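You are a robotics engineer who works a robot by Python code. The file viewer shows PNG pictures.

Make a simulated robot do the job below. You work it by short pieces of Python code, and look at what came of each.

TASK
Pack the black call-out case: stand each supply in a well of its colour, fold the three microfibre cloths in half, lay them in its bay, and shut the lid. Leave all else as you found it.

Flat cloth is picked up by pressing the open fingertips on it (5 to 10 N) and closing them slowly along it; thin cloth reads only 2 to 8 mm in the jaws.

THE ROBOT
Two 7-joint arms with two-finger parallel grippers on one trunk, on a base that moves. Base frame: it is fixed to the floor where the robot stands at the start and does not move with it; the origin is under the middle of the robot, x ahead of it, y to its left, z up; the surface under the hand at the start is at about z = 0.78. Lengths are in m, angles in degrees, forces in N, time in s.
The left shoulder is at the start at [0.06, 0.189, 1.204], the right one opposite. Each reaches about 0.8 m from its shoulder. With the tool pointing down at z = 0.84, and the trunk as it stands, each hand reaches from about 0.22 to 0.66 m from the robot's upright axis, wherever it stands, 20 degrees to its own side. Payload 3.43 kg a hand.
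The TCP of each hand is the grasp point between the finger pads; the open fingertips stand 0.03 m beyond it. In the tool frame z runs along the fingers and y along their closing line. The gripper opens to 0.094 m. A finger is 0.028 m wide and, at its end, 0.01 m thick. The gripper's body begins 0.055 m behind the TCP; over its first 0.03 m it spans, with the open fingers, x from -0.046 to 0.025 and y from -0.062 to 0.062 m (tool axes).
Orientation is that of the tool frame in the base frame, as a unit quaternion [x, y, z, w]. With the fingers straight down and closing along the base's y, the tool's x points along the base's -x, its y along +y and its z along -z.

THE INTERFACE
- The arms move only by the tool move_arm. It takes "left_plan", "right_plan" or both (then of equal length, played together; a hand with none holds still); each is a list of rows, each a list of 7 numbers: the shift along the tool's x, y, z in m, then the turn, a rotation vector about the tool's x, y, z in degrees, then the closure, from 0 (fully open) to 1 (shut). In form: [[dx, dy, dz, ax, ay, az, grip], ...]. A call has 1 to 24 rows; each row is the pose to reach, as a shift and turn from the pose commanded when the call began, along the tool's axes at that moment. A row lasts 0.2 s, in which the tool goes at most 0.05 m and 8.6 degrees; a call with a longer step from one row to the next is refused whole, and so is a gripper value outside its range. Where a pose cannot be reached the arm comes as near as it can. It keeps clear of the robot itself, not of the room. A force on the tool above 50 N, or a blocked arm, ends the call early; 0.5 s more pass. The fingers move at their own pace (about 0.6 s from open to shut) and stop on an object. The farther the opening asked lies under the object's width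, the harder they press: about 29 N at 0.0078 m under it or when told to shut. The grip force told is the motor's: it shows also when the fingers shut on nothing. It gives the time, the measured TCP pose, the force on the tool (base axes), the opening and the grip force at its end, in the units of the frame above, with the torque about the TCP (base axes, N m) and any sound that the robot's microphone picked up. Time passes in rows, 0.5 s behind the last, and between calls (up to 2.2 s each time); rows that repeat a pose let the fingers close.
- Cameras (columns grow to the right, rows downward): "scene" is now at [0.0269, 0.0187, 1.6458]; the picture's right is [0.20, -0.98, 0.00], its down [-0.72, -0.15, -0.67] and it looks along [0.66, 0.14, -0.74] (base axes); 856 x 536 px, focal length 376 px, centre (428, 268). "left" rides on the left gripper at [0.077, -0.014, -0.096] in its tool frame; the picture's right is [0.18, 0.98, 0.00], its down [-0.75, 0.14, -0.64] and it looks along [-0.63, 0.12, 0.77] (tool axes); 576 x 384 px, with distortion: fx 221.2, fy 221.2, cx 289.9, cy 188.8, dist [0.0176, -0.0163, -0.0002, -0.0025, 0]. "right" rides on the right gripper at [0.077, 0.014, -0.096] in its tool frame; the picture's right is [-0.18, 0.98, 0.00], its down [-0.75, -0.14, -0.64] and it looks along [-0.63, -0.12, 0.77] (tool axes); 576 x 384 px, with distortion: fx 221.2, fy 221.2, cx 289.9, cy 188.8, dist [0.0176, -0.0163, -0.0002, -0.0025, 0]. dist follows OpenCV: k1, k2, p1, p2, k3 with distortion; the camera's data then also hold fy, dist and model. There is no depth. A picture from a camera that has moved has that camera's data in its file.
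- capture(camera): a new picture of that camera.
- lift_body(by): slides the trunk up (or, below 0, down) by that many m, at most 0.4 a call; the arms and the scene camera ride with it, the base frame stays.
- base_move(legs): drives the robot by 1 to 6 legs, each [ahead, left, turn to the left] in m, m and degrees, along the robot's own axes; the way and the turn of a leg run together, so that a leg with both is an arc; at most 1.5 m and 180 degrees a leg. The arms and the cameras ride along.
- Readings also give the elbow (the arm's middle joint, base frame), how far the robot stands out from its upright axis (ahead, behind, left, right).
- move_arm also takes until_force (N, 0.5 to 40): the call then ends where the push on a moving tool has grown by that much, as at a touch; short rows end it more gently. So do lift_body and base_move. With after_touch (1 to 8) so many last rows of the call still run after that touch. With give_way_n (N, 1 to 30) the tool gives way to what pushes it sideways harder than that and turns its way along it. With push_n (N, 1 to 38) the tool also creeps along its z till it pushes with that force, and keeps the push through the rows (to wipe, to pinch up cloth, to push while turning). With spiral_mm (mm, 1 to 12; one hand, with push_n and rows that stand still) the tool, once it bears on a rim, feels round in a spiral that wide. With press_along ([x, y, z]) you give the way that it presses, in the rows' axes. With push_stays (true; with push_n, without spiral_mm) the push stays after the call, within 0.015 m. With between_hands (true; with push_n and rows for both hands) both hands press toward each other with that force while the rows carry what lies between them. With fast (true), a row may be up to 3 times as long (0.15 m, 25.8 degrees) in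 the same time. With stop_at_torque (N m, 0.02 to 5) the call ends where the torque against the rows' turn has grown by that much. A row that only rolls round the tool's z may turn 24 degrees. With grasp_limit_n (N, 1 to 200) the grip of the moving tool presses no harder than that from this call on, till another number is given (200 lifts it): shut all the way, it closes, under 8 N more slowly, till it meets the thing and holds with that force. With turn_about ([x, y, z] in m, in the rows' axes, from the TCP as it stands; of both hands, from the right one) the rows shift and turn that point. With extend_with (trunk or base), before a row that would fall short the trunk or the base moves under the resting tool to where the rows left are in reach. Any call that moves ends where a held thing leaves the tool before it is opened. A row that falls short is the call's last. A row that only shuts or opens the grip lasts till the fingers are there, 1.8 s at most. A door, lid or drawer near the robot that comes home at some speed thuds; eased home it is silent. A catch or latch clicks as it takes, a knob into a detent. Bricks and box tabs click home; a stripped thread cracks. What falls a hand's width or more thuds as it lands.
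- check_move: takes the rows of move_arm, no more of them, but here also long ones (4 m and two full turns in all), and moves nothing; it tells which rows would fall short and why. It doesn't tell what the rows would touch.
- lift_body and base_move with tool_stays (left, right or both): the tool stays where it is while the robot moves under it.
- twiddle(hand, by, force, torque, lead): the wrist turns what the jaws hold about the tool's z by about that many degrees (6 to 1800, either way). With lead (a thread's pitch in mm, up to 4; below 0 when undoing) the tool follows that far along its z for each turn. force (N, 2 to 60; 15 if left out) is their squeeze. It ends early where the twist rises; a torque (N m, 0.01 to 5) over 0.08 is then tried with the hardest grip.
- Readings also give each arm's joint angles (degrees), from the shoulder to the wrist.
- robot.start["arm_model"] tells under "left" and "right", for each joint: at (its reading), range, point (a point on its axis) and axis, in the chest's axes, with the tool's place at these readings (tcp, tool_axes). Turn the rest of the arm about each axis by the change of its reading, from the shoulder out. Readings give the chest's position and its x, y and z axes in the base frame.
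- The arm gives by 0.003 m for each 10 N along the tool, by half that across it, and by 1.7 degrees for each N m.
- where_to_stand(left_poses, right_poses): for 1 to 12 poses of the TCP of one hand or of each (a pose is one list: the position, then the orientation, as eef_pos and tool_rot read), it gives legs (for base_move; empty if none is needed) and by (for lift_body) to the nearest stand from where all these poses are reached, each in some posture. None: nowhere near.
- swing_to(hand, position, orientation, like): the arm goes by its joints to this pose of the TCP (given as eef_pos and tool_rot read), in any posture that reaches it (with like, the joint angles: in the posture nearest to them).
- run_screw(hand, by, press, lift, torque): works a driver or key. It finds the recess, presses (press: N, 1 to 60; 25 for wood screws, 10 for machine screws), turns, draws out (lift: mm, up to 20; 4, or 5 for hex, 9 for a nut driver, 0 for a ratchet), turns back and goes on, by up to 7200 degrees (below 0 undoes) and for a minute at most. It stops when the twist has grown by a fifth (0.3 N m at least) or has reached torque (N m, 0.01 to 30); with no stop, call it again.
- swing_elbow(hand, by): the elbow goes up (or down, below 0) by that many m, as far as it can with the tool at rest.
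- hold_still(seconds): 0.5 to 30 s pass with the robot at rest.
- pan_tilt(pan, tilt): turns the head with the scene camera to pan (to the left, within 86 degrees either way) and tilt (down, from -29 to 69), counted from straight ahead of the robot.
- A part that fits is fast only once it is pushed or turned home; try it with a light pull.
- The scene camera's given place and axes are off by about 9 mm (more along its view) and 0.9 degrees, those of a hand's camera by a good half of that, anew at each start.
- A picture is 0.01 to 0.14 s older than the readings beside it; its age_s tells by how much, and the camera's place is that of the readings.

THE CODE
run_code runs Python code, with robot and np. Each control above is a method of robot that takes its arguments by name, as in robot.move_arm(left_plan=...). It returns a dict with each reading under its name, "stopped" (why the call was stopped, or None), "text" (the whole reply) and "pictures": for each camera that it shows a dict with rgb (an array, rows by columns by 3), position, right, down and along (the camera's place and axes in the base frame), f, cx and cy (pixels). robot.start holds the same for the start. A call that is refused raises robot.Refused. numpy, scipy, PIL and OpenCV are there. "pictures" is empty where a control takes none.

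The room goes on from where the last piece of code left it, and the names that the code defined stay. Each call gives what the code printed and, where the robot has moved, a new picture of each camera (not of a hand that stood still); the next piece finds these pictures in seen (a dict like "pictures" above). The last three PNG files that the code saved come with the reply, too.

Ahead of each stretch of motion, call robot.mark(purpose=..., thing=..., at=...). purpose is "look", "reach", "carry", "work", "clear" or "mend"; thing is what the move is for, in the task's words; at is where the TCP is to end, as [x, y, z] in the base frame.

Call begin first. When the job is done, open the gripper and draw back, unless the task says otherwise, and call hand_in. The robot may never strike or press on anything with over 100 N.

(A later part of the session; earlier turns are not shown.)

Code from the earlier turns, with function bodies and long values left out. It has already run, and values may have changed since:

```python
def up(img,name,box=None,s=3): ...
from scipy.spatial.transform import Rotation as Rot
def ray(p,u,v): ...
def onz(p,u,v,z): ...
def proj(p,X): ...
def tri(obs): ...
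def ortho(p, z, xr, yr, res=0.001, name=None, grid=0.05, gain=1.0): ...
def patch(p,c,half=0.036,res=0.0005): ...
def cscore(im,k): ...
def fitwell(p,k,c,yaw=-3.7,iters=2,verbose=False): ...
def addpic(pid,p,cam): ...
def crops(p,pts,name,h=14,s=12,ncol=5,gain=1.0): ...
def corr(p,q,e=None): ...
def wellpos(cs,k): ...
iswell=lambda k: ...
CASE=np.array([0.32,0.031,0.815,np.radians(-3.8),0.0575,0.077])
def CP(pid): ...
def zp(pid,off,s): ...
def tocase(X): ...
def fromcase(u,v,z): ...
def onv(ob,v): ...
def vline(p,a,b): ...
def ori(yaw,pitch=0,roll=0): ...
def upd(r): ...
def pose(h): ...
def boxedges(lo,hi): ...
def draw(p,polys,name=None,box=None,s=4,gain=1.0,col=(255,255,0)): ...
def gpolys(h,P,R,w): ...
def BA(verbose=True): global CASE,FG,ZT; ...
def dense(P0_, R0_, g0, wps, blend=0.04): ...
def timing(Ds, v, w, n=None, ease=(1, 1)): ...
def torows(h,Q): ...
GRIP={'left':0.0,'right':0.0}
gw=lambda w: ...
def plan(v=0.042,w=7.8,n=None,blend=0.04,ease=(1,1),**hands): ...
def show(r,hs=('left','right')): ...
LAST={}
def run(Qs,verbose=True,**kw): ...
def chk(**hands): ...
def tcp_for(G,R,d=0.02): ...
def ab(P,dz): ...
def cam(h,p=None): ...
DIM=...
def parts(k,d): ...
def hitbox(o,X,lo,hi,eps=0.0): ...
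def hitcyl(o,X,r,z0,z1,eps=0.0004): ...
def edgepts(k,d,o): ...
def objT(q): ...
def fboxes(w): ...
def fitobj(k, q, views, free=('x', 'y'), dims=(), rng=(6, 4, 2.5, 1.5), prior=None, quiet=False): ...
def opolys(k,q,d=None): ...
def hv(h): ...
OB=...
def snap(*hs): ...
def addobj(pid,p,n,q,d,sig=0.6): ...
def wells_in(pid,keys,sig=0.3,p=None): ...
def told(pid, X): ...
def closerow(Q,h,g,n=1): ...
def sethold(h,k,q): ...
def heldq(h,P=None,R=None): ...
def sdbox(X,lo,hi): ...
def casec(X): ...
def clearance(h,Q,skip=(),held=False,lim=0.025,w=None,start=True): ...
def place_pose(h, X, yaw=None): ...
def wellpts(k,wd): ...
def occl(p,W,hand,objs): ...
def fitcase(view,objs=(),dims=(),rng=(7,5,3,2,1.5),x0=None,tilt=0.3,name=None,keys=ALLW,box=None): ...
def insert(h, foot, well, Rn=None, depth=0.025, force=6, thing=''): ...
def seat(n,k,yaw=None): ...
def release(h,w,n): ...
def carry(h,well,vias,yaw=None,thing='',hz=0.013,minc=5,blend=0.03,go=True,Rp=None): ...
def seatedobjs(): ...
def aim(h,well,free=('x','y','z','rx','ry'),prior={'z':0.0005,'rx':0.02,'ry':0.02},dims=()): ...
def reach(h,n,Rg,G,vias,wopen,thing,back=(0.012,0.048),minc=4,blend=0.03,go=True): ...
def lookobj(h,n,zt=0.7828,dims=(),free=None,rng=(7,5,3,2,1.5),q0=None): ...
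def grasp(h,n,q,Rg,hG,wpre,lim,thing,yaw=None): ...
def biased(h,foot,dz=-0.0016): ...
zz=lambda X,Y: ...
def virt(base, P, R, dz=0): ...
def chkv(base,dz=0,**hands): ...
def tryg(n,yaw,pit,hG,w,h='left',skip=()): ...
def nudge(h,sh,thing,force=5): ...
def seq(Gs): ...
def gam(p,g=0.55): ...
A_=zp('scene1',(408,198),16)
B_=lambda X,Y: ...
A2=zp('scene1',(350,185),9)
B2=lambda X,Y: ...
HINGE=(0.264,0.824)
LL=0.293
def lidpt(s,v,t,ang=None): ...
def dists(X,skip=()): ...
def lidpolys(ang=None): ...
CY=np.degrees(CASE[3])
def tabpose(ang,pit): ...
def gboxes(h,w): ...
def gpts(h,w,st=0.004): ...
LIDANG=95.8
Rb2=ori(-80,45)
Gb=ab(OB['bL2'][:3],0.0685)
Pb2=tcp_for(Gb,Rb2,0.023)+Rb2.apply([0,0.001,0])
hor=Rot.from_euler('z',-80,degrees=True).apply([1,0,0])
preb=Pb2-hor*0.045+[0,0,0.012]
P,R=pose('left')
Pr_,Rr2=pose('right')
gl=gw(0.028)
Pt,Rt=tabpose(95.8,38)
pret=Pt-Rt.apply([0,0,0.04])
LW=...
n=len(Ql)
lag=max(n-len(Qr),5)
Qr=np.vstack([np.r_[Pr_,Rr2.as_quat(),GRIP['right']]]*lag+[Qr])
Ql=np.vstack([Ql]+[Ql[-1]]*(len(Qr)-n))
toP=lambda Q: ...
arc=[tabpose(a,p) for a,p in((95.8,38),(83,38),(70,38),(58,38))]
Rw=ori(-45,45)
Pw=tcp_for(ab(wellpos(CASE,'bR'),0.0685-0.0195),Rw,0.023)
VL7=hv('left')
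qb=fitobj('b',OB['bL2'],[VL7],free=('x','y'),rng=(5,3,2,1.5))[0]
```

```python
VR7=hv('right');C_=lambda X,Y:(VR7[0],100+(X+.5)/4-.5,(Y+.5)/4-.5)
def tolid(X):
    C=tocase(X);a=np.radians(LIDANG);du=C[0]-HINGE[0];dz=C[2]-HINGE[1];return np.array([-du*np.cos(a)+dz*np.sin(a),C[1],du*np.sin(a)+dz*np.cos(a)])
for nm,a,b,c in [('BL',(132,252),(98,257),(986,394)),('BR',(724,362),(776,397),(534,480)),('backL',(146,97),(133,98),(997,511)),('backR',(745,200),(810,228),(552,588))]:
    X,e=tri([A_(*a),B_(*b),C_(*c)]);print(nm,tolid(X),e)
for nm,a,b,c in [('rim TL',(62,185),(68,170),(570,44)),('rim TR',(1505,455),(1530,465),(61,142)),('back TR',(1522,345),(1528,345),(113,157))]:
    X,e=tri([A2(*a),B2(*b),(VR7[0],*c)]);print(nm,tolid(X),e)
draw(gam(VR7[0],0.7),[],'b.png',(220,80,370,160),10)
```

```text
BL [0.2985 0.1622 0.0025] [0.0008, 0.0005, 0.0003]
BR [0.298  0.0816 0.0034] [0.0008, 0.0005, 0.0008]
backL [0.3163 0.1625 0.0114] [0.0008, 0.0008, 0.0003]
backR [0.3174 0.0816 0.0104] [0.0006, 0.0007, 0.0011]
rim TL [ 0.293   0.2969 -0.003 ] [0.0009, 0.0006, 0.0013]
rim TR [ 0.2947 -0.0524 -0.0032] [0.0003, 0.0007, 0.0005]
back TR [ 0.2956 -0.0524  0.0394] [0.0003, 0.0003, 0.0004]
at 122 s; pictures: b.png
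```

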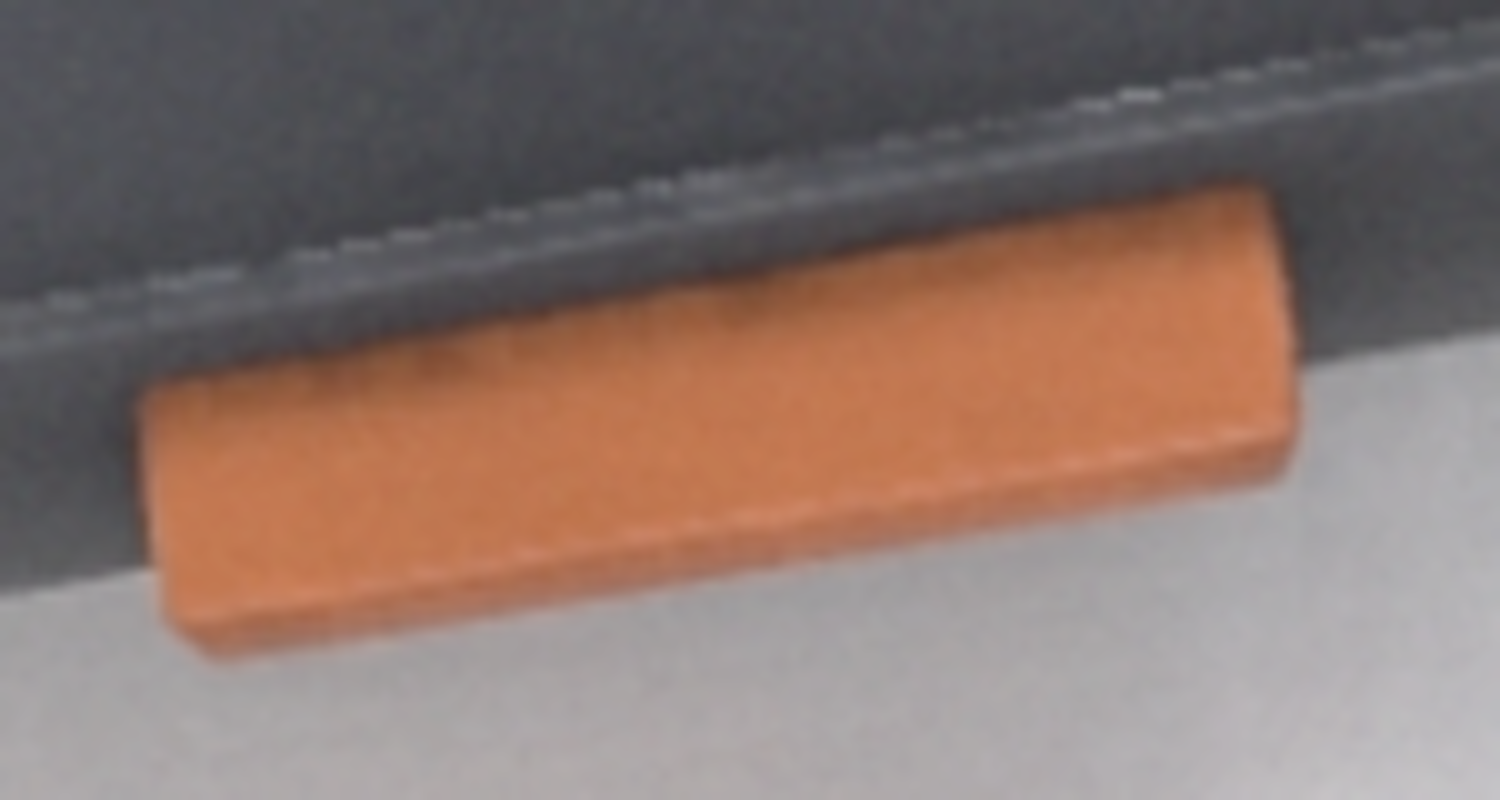

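```python
snap('scene','left','right')
print(pose('left')[0], pose('right')[0])
from PIL import Image
for k in ['scene','left','right']:
    im=Image.fromarray(LAST[k]['rgb'])
    im=im.resize((im.width*2,im.height*2),Image.LANCZOS)
    im.save(f'/tmp/v_{k}.png')
import inspect
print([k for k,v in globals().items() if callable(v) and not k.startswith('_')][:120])
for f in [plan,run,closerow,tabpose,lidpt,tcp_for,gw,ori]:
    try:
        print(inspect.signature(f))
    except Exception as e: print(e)
```

```text
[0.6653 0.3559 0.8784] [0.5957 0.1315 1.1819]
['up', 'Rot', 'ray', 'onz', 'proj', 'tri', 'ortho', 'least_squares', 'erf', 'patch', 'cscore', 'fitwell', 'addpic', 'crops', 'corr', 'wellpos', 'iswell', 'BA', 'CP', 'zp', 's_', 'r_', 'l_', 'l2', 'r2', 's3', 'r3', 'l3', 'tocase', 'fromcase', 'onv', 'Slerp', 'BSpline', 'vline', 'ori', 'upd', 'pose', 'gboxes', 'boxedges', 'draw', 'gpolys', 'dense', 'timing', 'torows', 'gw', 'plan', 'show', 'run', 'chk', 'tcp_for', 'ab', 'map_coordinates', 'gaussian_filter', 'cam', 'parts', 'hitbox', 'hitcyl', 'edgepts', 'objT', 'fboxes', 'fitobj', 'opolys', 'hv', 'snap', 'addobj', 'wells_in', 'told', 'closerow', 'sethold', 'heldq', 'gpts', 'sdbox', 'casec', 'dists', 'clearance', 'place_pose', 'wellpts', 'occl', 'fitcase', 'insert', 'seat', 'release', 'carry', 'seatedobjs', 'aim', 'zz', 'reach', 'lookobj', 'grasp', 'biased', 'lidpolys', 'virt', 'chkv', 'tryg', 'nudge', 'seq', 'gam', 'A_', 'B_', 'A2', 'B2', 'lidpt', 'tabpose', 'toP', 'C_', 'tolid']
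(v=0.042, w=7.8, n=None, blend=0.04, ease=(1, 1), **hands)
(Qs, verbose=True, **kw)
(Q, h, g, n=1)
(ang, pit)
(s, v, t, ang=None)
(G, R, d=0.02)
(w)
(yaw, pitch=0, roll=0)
at 122 s; pictures: v_scene.png, v_left.png, v_right.png
```

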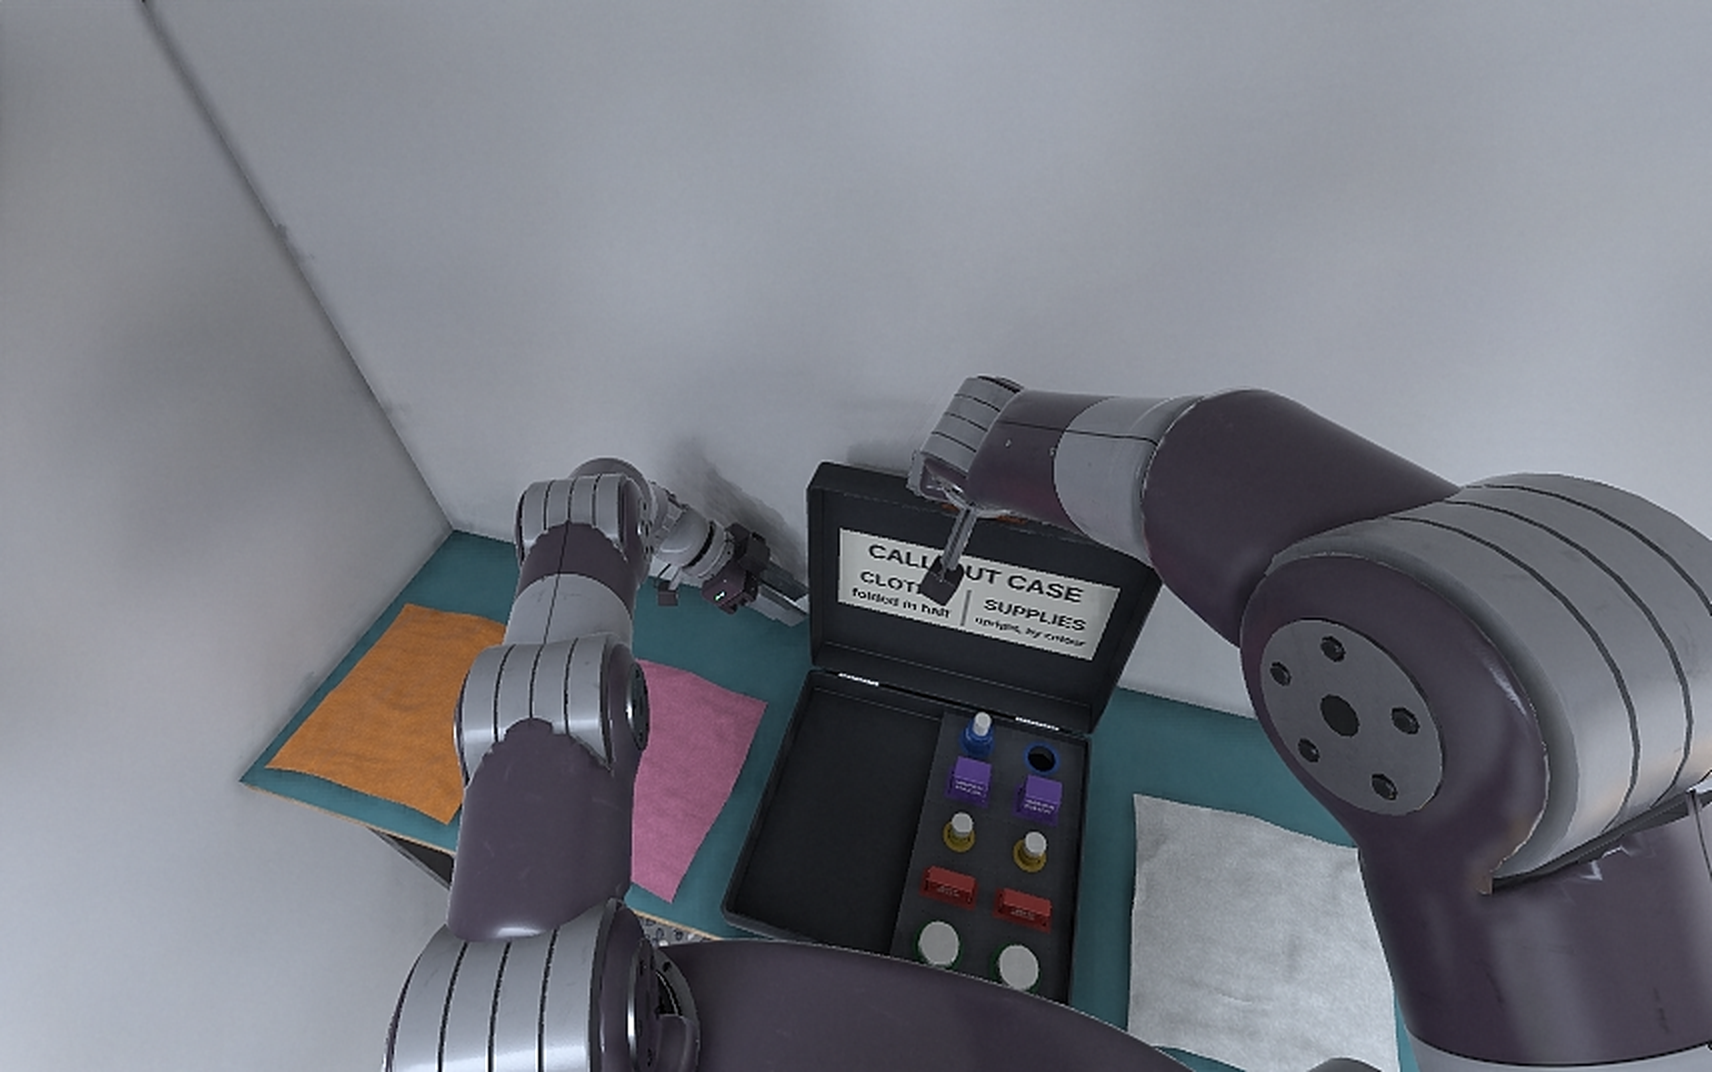

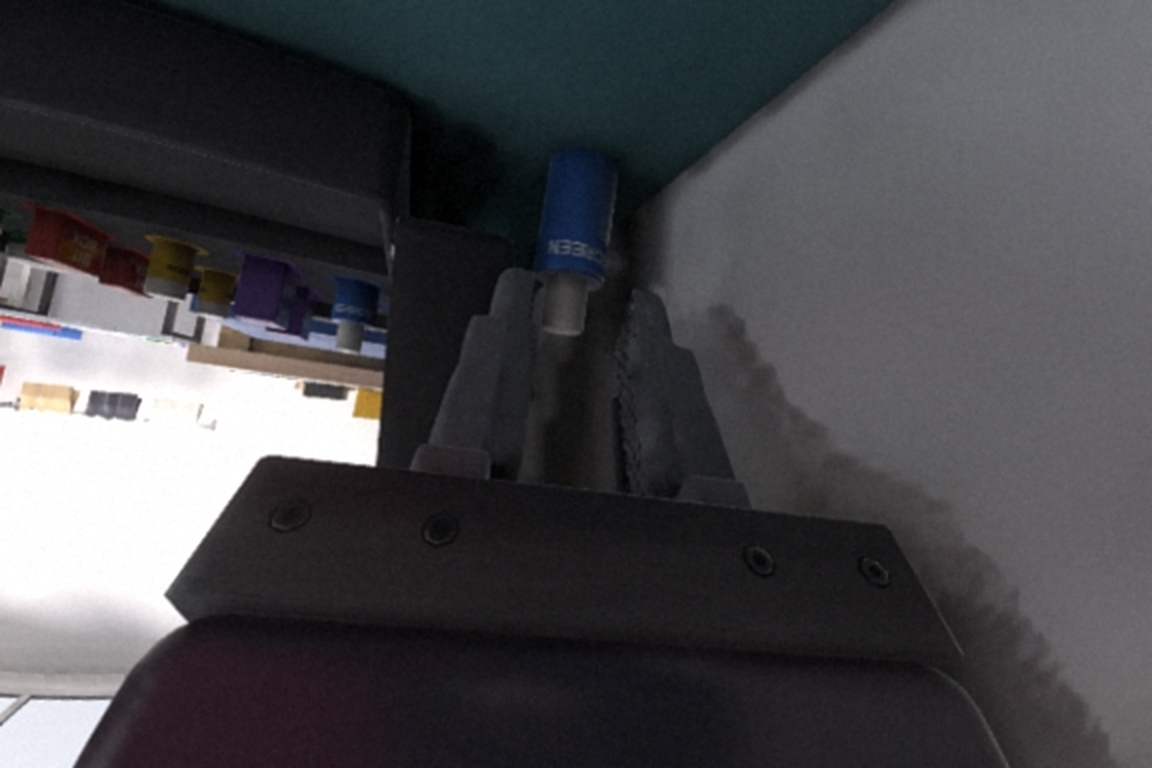

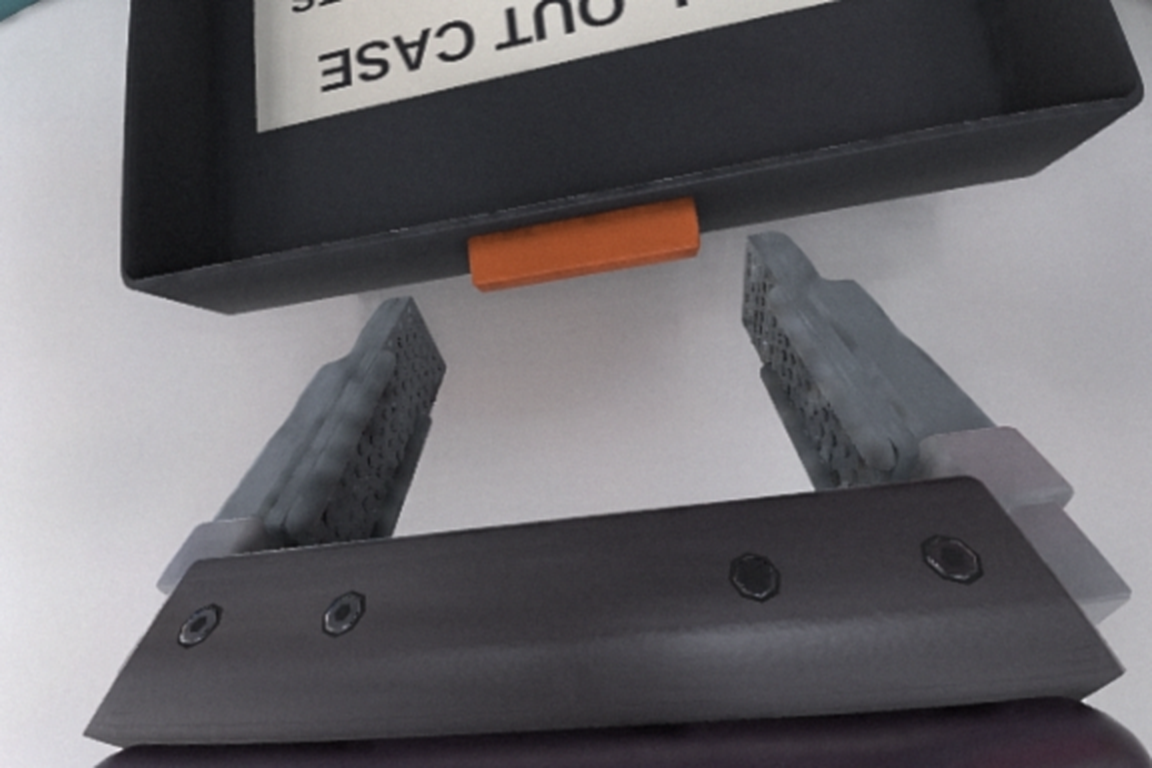

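```python
import dis
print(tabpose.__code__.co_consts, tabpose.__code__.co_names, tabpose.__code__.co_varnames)
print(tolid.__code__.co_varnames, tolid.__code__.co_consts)
for a in [95.8,80,70,58]:
    LIDANG=a
    P,R=tabpose(a,38)
    print(a,P.round(4))
    for x in [-0.014,0,0.014]:
        for z in [0.03,0.02,0.0]:
            print('   x',x,'z',z,np.round(tolid(P+R.apply([x,0,z])),4))
LIDANG=95.8
print(GRIP, OB['bL2'])
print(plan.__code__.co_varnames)
```

```text
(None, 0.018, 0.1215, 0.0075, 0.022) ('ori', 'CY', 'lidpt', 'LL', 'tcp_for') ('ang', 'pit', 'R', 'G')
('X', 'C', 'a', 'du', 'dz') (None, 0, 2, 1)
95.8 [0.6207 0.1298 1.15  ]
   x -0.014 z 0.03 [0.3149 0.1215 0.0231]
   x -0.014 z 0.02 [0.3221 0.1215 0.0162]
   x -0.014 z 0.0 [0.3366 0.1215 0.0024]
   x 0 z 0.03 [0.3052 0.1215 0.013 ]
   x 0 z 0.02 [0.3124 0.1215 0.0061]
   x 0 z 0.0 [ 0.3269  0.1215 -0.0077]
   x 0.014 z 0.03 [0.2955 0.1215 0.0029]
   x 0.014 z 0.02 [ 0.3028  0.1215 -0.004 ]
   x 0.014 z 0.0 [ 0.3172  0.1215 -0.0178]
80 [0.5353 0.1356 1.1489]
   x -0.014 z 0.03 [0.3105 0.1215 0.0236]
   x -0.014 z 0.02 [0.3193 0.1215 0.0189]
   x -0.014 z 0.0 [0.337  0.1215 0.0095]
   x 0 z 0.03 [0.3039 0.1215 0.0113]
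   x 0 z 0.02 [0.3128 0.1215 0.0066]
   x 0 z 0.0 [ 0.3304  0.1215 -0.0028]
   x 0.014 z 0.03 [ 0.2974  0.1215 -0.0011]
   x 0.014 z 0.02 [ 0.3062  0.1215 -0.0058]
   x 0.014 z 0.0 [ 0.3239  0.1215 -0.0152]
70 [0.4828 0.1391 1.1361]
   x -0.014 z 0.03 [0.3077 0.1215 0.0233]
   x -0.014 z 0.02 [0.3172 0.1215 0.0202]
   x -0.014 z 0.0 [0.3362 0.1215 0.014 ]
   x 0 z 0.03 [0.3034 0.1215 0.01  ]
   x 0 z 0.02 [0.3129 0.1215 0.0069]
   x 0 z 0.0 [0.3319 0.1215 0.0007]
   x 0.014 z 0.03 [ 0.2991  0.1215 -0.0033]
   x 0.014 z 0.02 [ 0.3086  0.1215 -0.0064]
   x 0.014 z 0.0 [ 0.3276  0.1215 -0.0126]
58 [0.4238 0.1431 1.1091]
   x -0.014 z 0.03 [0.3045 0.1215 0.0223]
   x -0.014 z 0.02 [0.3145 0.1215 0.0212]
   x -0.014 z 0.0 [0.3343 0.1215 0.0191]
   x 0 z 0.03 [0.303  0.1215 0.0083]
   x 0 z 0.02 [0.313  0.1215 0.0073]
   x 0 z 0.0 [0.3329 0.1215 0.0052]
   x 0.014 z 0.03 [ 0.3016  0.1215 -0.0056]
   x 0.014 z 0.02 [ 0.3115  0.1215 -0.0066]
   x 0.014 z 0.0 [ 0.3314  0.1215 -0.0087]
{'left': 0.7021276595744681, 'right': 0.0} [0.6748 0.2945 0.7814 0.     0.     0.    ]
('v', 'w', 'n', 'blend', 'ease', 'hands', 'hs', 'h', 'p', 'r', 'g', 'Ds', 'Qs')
at 122 s; pictures: none, as the robot has not moved
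```

```python
def tabpose(ang,pit,ds=0.020):
    R=ori(CY,pit); G=lidpt(LL+ds,0.1215,0.0075,ang)
    return tcp_for(G,R,0.022),R
P,R=tabpose(95.8,38); print(P)
robot.mark(purpose='reach',thing='lid of the call-out case (orange tab)',at=P.tolist())
Q=plan(right=[(P,R,None)],v=0.025)
print({k:len(v) for k,v in Q.items()})
Q=closerow(Q,'right',1.0) or Q
r=run(Q,grasp_limit_n=12)
```

```text
[0.6209 0.1297 1.152 ]
{'right': 2}
t 123.9 stopped: None
right [0.6212, 0.1302, 1.1525] [0.032, 0.944, -0.01, 0.327] F [-0.2, 0.7, 2.6] w 0.0799 gf 12.3 q [-30.3, 6.4, 39.9, 80.2, -47.0, 28.3, 71.6]
  > right joints allow a turn about the tool's z of: [110.0, -250.0]
  err mm [0.3 0.5 0.5] deg [ 0.1  -0.22  0.04] chest z 1.2055
at 124 s; pictures: scene, right
```

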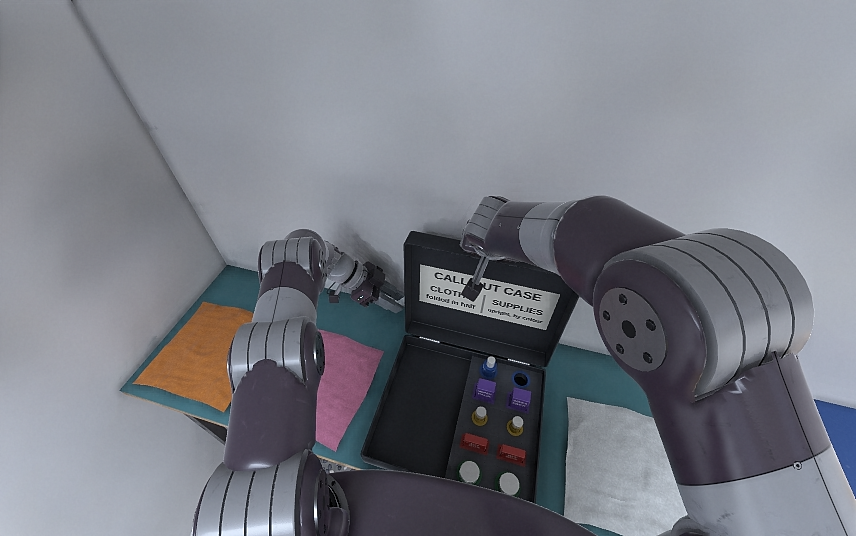

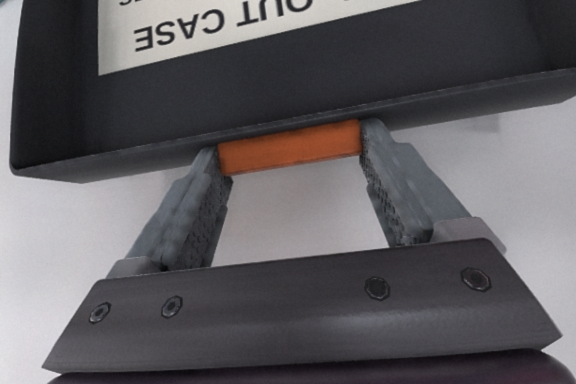

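```python
wp=[tabpose(a,38)+(None,) for a in [90,84,78,72,66,62,58]]
robot.mark(purpose='work',thing='lid of the call-out case (tip it forward to free the blue supply behind it)',at=wp[-1][0].tolist())
Q=plan(right=wp,v=0.024,blend=0.01)
print(len(Q['right']))
r=run(Q)
LIDANG=58
snap('left')
```

```text
11
t 126.5 stopped: None
right [0.4225, 0.145, 1.111] [0.031, 0.945, -0.008, 0.326] F [-0.6, 4.6, -0.3] w 0.0799 gf 11.8 q [-56.0, -19.3, 53.2, 108.9, -67.3, 35.2, 116.5]
  > right joints allow a turn about the tool's z of: [50.0, -310.0]
  err mm [-0.2  1.8  0.3] deg [ 0.29 -0.08  0.23] chest z 1.2054
at 126 s; pictures: scene, right
```

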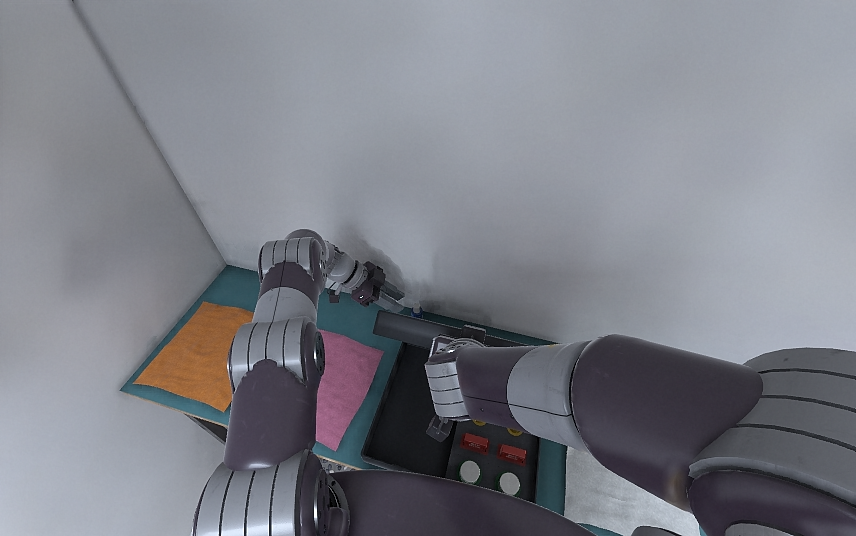

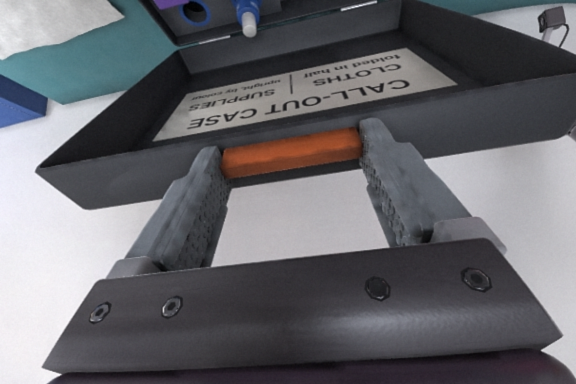

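```python
snap('scene','left')
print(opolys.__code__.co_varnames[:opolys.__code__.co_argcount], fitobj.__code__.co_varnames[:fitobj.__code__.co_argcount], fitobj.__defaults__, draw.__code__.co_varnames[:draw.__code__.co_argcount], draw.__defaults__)
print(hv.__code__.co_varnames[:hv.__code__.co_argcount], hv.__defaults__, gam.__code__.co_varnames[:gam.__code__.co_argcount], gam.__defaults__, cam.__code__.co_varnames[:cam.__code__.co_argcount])
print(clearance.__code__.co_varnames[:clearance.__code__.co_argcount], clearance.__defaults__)
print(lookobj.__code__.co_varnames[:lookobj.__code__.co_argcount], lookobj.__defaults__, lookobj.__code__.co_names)
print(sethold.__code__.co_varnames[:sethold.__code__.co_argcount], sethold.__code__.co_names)
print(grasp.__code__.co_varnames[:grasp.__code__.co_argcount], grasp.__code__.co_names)
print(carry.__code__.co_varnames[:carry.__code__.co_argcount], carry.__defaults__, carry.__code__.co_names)
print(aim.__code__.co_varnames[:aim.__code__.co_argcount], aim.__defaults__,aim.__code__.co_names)
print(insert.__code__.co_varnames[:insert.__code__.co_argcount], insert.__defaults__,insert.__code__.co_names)
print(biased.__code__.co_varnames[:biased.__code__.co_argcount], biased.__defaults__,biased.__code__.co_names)
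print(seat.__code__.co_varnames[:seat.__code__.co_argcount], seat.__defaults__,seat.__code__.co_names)
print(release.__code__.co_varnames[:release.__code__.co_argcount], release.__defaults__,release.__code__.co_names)
print(list(OB.keys()))
```

```text
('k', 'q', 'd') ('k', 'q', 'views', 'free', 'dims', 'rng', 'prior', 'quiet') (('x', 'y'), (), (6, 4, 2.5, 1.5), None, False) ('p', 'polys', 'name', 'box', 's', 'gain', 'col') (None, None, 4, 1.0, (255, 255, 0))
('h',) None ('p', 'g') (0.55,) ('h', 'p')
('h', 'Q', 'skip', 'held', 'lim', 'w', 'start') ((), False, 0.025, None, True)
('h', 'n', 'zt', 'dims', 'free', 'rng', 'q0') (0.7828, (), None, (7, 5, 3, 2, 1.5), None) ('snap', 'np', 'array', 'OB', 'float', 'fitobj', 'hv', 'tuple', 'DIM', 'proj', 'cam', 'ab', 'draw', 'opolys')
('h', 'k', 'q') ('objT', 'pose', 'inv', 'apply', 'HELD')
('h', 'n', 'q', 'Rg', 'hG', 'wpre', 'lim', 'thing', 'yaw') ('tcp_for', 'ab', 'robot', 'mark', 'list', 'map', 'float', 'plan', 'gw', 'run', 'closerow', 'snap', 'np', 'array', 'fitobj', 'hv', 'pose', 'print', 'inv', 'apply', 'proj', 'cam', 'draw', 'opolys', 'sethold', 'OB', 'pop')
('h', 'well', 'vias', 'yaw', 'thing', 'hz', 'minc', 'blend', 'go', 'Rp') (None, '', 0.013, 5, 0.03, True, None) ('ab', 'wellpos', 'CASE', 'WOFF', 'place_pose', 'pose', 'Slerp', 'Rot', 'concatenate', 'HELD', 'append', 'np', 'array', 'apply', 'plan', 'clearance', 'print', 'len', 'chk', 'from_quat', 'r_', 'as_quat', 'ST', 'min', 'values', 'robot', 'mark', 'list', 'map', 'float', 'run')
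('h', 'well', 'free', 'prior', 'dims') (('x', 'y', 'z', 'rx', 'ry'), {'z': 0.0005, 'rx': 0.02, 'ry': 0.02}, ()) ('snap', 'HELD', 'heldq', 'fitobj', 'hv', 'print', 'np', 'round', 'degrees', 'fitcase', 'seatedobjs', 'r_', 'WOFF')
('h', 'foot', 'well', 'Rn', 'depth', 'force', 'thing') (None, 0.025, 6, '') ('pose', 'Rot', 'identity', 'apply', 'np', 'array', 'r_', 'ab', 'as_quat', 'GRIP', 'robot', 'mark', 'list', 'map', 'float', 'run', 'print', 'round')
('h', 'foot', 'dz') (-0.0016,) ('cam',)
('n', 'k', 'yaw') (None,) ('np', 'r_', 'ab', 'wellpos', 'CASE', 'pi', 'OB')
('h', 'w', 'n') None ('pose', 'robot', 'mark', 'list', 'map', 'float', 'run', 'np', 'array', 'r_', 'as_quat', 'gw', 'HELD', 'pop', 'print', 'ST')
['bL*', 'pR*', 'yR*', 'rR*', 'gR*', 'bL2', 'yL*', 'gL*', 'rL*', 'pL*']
at 126 s; pictures: none, as the robot has not moved
```

```python
print(DIM)
kk=[k for k in DIM][0]
q=OB['bL2'].copy()
pl=cam('left',LAST['left'])
try:
    qq=lookobj('left','bL2',zt=0.7814)
    print(qq)
except Exception as e:
    import traceback; traceback.print_exc()
```

```text
{'b': {'r': 0.015, 'h': 0.051, 'rc': 0.009, 'H': 0.072}, 'y': {'r': 0.011, 'h': 0.045, 'rc': 0.011, 'H': 0.055}, 'g': {'r': 0.019, 'h': 0.0294, 'rc': 0.019, 'H': 0.0393}, 'p': {'a': 0.019, 'b': 0.0125, 'H': 0.0625}, 'r': {'a': 0.0232, 'b': 0.0077, 'H': 0.048}}
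b pos [0.6737 0.294  0.7814] yaw/tilt [0. 0. 0.] {} n 113 med 0.28
b pos [0.6736 0.2946 0.7814] yaw/tilt [0. 0. 0.] {'r': 0.0151, 'h': 0.051, 'rc': 0.0086, 'H': 0.0724} n 121 med 0.25
[0.6737 0.294  0.7814 0.     0.     0.    ]
at 126 s; pictures: a.png
```

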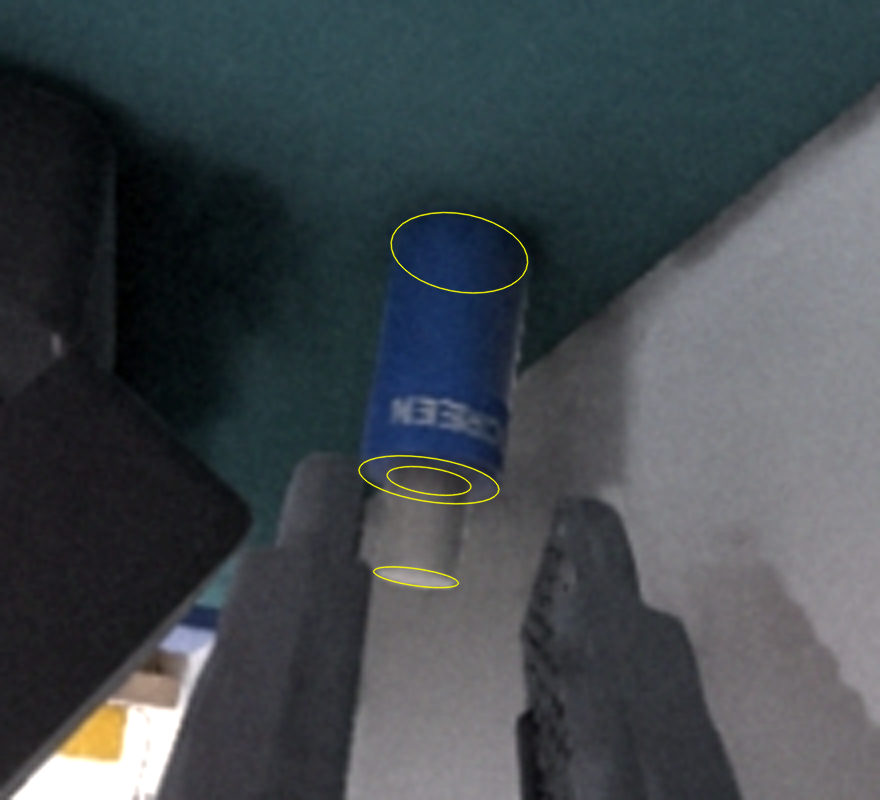

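```python
OB['bL2']=np.array([0.6737,0.2943,0.7814,0,0,0])
Rb2=ori(-80,45)
G=OB['bL2'][:3]+[0,0,0.0685]
Pb2=tcp_for(G,Rb2,0.023)+Rb2.apply([0,0.0005,0])
P0,R0=pose('left')
print(Pb2, R0.inv().apply(Pb2-P0), Pb2-P0)
Q=plan(left=[(Pb2,Rb2,None)],v=0.02)
print(len(Q['left']))
print(clearance('left',Q,skip=('bL2',)))
print(clearance('left',Q))
# finger corners relative to the bottle
for x in [-0.014,0.014]:
    for z in [0.03,0.0]:
        X=Pb2+Rb2.apply([x,0,z]); d=X-OB['bL2'][:3]
        print(x,z,'along',round(float(d@np.array([np.cos(np.radians(-80)),np.sin(np.radians(-80)),0])),4),'h',round(d[2],4))
# overlay of final fingers in current picture
pl=cam('left',LAST['left'])
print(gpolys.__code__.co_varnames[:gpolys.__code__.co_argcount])
draw(pl,gpolys(Pb2,Rb2,0.0288)[:]+opolys('b',OB['bL2']),'a.png',(200,40,380,220),5,1.5)
```

```text
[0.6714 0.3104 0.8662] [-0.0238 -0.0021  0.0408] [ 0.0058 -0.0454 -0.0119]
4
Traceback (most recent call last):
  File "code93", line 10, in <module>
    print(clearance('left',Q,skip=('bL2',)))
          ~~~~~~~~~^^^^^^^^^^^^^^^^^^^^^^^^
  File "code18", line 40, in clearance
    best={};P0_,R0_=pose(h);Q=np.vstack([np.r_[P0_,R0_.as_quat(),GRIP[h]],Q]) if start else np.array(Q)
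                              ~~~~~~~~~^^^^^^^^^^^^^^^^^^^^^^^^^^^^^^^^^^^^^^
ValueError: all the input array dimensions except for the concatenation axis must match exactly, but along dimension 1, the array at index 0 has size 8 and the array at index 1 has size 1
at 126 s; pictures: none, as the robot has not moved
```

```python
print(clearance('left',Q['left'],skip=('bL2',)))
print(clearance('left',Q['left']))
for x in [-0.014,0.014]:
    for z in [0.03,0.0]:
        X=Pb2+Rb2.apply([x,0,z]); d=X-OB['bL2'][:3]
        print(x,z,'along',round(float(d@np.array([np.cos(np.radians(-80)),np.sin(np.radians(-80)),0])),4),'h',round(d[2],4))
pl=cam('left',LAST['left'])
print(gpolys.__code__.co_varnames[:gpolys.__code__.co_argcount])
try:
    draw(pl,list(gpolys(Pb2,Rb2,0.0288))+list(opolys('b',OB['bL2'])),'a.png',(200,40,380,220),5,1.5)
except Exception as e:
    import traceback; traceback.print_exc()
```

```text
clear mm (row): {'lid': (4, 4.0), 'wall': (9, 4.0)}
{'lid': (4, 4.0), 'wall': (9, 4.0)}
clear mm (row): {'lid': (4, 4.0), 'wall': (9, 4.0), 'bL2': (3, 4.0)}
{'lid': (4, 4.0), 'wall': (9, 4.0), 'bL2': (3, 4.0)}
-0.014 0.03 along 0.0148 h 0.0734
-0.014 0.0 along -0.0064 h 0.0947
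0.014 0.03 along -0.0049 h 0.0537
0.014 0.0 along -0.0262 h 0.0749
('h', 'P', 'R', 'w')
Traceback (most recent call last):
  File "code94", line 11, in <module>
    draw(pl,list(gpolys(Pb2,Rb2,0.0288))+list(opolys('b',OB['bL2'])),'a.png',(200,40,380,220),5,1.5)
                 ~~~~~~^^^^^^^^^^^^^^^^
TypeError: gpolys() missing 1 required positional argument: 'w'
at 126 s; pictures: none, as the robot has not moved
```

```python
Pb2=tcp_for(G,Rb2,0.023)+Rb2.apply([0,0.0012,0])
Q=plan(left=[(Pb2,Rb2,None)],v=0.025)
robot.mark(purpose='reach',thing='blue supply (screen cleaner bottle)',at=Pb2.tolist())
r=run(Q,until_force=5)
snap('left')
pl=cam('left',LAST['left'])
draw(pl,list(opolys('b',OB['bL2'])),'a.png',(200,20,400,260),4,1.6)
```

```text
t 128.7 stopped: None
left [0.6721, 0.3107, 0.8659] [0.594, 0.707, -0.246, 0.294] F [0.1, 0.0, 0.4] w 0.0288 gf 0.0 q [15.3, 83.4, 1.5, 57.1, -124.7, -59.0, 45.6]
  > left joints allow a turn about the tool's z of: [220.0, -120.0]
  err mm [ 0.   0.2 -0.3] deg [-0.07 -0.1  -0.04] chest z 1.2054
at 129 s; pictures: scene, left, a.png
```

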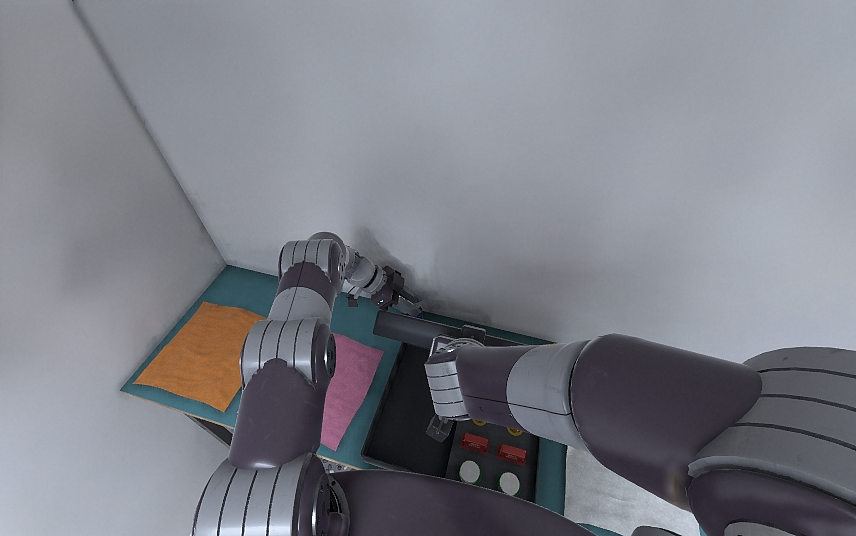

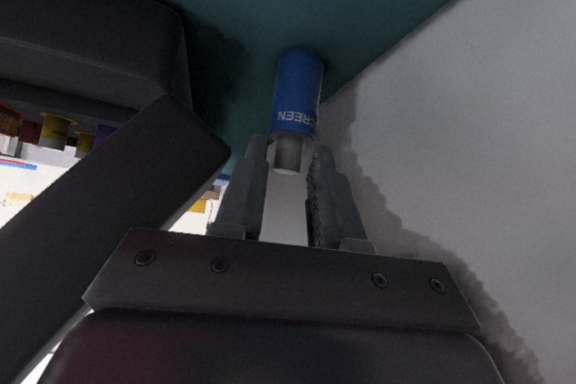

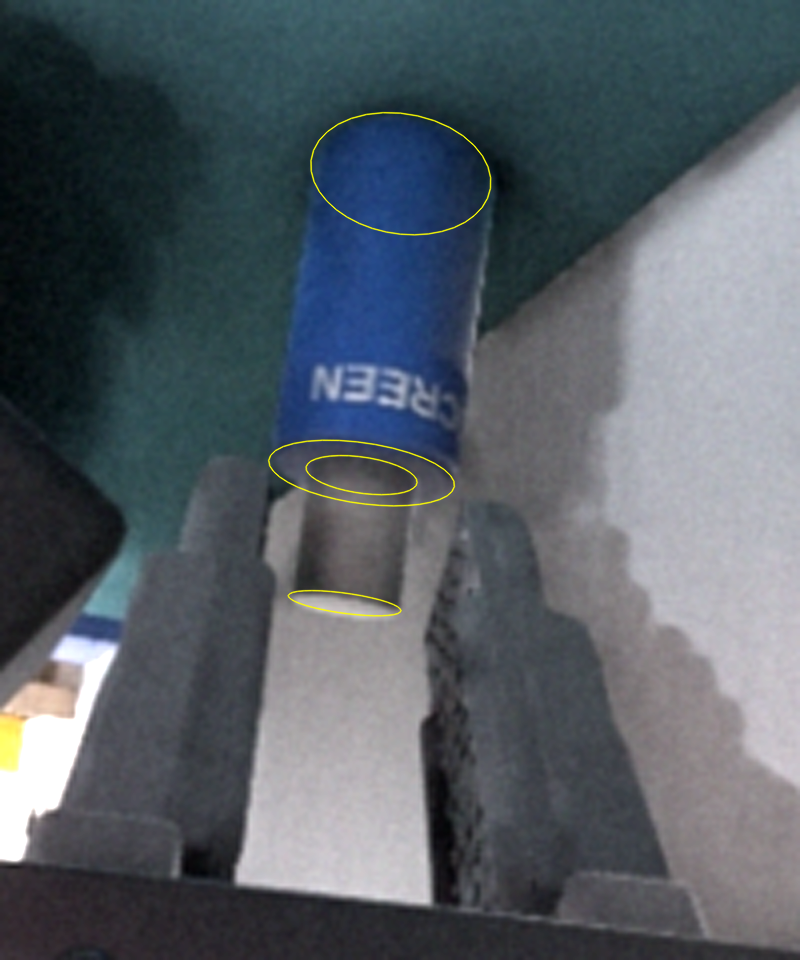

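```python
P0,R0=pose('left')
robot.mark(purpose='reach',thing='blue supply (screen cleaner bottle)',at=P0.tolist())
GRIP['left']=1.0
r=robot.move_arm(left_plan=[[0,0,0,0,0,0,1.0]],grasp_limit_n=20)
upd(r);show(r)
snap('left')
q=fitobj('b',OB['bL2'].copy(),[hv('left')],free=('x','y'))
print(q)
```

```text
t 129.5 stopped: None
left [0.6724, 0.3104, 0.8656] [0.594, 0.708, -0.246, 0.292] F [0.3, 0.1, 0.5] w 0.0166 gf 18.6 q [15.2, 83.5, 1.4, 56.9, -125.0, -58.9, 46.0]
right [0.4223, 0.145, 1.1109] [0.031, 0.945, -0.008, 0.325] F [-1.7, 3.9, -0.3] w 0.0799 gf 12.4 q [-55.9, -19.1, 53.0, 109.0, -67.0, 35.1, 116.2]
  > left joints allow a turn about the tool's z of: [220.0, -120.0]
b pos [0.6745 0.2932 0.7814] yaw/tilt [0. 0. 0.] {} n 76 med 0.23
(array([0.6745, 0.2932, 0.7814, 0.    , 0.    , 0.    ]), {'r': 0.015, 'h': 0.051, 'rc': 0.009, 'H': 0.072})
at 130 s; pictures: scene, left
```

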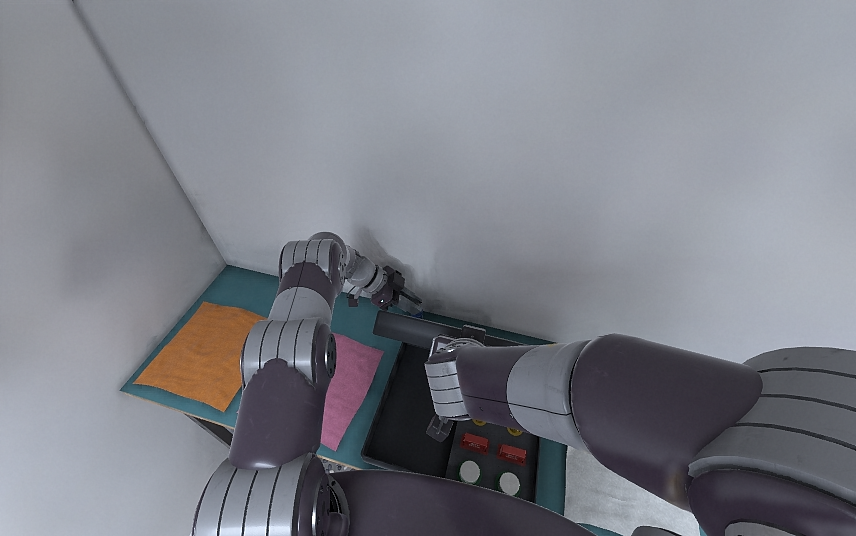

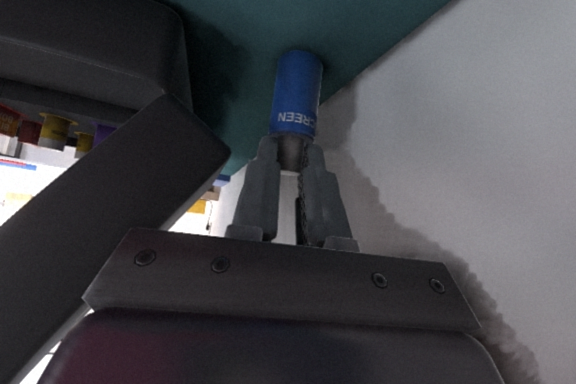

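```python
qb=np.array([0.6745,0.2935,0.7814,0,0,0]); sethold('left','b',qb); OB.pop('bL2')
for n in ['bL','bR','pL','yL','rL','gL','gR']: print(n,np.round(tocase(np.r_[wellpos(CASE,n)[:2],0.8]),4))
am=robot.start['arm_model']
for h in ['left','right']:
    print(h,[ (j['range']) for j in am[h]['joints']] if 'joints' in am[h] else am[h])
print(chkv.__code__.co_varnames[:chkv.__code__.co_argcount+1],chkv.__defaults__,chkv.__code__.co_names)
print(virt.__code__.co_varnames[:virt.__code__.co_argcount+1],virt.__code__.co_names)
print(r['text'])
```

```text
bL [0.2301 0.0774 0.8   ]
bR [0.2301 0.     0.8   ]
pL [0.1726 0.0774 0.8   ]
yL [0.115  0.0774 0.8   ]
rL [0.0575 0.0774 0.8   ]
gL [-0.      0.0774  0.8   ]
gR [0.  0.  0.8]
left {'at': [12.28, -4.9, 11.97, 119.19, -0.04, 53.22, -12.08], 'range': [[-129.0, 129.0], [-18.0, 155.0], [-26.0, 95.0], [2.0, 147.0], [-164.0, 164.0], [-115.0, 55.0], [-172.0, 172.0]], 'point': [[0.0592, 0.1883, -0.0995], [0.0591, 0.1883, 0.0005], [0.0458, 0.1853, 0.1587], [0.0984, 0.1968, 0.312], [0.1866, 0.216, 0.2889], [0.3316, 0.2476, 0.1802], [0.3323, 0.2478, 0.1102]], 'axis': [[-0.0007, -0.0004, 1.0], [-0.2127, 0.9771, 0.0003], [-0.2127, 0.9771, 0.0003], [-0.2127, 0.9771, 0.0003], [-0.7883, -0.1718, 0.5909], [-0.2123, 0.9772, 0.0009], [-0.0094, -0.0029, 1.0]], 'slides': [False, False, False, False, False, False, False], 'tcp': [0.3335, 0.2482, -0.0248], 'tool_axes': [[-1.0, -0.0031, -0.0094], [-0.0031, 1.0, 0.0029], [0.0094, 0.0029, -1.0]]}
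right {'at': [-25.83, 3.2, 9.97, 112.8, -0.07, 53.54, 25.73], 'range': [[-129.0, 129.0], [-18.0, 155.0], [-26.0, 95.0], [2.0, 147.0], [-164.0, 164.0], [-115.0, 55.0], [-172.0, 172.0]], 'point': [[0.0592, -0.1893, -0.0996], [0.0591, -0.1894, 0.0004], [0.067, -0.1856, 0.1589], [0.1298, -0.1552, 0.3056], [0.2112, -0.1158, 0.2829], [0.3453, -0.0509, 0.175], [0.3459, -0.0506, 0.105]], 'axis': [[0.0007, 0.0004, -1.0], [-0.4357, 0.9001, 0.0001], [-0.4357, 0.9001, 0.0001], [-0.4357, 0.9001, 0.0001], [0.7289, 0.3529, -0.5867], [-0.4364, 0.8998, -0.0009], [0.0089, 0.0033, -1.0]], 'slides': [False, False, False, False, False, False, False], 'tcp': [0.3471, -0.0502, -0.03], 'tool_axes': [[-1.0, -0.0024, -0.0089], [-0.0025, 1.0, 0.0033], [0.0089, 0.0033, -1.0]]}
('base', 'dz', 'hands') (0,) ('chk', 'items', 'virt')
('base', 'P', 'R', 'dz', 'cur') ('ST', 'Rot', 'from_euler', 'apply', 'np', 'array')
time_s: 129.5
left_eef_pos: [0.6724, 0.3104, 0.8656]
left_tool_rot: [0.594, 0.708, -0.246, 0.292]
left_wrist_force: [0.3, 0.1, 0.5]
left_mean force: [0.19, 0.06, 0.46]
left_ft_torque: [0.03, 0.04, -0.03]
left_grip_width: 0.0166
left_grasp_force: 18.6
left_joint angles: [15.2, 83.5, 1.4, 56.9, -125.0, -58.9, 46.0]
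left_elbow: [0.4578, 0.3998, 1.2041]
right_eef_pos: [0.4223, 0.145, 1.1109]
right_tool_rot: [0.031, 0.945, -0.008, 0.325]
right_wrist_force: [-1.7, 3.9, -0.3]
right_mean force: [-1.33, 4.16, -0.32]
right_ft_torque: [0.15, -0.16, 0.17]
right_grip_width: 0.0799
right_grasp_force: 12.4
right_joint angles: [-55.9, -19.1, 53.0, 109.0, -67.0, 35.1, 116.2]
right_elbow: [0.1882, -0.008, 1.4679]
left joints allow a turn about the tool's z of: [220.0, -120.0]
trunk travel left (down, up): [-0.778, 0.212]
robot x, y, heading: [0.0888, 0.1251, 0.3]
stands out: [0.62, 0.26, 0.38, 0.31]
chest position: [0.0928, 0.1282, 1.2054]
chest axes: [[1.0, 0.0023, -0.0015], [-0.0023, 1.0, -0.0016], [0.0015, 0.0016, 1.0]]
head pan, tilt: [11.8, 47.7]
at 130 s; pictures: none, as the robot has not moved
```

```python
P0,R0=pose('left')
ev=np.array([np.sin(np.radians(-CY)),np.cos(np.radians(-CY)),0]); eu=np.array([ev[1],-ev[0],0]); ez=np.array([0,0,1.])
print(ev,eu)
wl=[(P0+ez*0.010+ev*0.004,R0,None),(P0+ez*0.018+ev*0.06-eu*0.004,R0,None),(P0+ez*0.05+ev*0.085-eu*0.05,ori(-76,45),None),(np.array([0.54,0.37,0.95]),ori(-65,45),None)]
QL=plan(left=wl,v=0.024,blend=0.02)['left']
wr=[tabpose(a,38)+(None,) for a in [62,66,72,78,84,90,95.3]]
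QR=plan(right=wr,v=0.024,blend=0.01)['right']
print(len(QL),len(QR))
Pr,Rr=pose('right')
hold=np.r_[Pr,Rr.as_quat(),GRIP['right']]
nh=4
QR2=np.vstack([np.tile(hold,(nh,1)),QR])
n=len(QR2)
QL2=plan(left=wl,v=0.024,blend=0.02,n=n)['left']
print(n,len(QL2))
for i in range(n):
    lc=tocase(QL2[i,:3]); 
    rc=tocase(QR2[i,:3])
    print(i,np.round(lc,3),np.round(rc,3))
print(chk(left=toP(QL2),right=toP(QR2)))
LIDANG=58; clearance('left',QL2[:6],held=True)
LIDANG=95.8; clearance('left',QL2[5:],held=True,start=False)
LIDANG=58
```

```text
[0.0678 0.9977 0.    ] [ 0.9977 -0.0678  0.    ]
20 21
25 25
0 [0.329 0.31  0.872] [0.09  0.123 1.111]
1 [0.328 0.324 0.878] [0.09  0.123 1.111]
2 [0.326 0.342 0.88 ] [0.09  0.123 1.111]
3 [0.325 0.36  0.883] [0.09  0.123 1.111]
4 [0.322 0.367 0.886] [0.091 0.124 1.111]
5 [0.319 0.368 0.888] [0.093 0.125 1.111]
6 [0.316 0.37  0.89 ] [0.095 0.126 1.112]
7 [0.313 0.372 0.892] [0.096 0.127 1.112]
8 [0.309 0.374 0.894] [0.098 0.128 1.112]
9 [0.306 0.375 0.896] [0.1   0.129 1.113]
10 [0.303 0.377 0.899] [0.102 0.131 1.113]
11 [0.3   0.379 0.901] [0.104 0.132 1.113]
12 [0.297 0.38  0.903] [0.106 0.133 1.113]
13 [0.294 0.382 0.905] [0.107 0.134 1.114]
14 [0.291 0.384 0.907] [0.109 0.135 1.114]
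15 [0.288 0.385 0.909] [0.111 0.136 1.114]
16 [0.285 0.387 0.912] [0.125 0.137 1.121]
17 [0.281 0.389 0.914] [0.147 0.137 1.129]
18 [0.273 0.388 0.918] [0.17  0.137 1.136]
19 [0.257 0.382 0.924] [0.193 0.137 1.142]
20 [0.241 0.375 0.931] [0.216 0.137 1.145]
21 [0.226 0.369 0.937] [0.239 0.137 1.147]
22 [0.21  0.363 0.943] [0.263 0.137 1.147]
23 [0.198 0.358 0.948] [0.28  0.137 1.146]
24 [0.193 0.356 0.95 ] [0.289 0.137 1.146]
Traceback (most recent call last):
  File "code98", line 21, in <module>
    print(chk(left=toP(QL2),right=toP(QR2)))
          ~~~^^^^^^^^^^^^^^^^^^^^^^^^^^^^^^
  File "code11", line 118, in chk
    r=robot.check_move(**{h+'_plan':torows(h,[np.r_[p,R.as_quat(),0.5] for p,R in L]) for h,L in hands.items()})
Refused: the rows must be a list of 1 to 24 entries
at 130 s; pictures: none, as the robot has not moved
```

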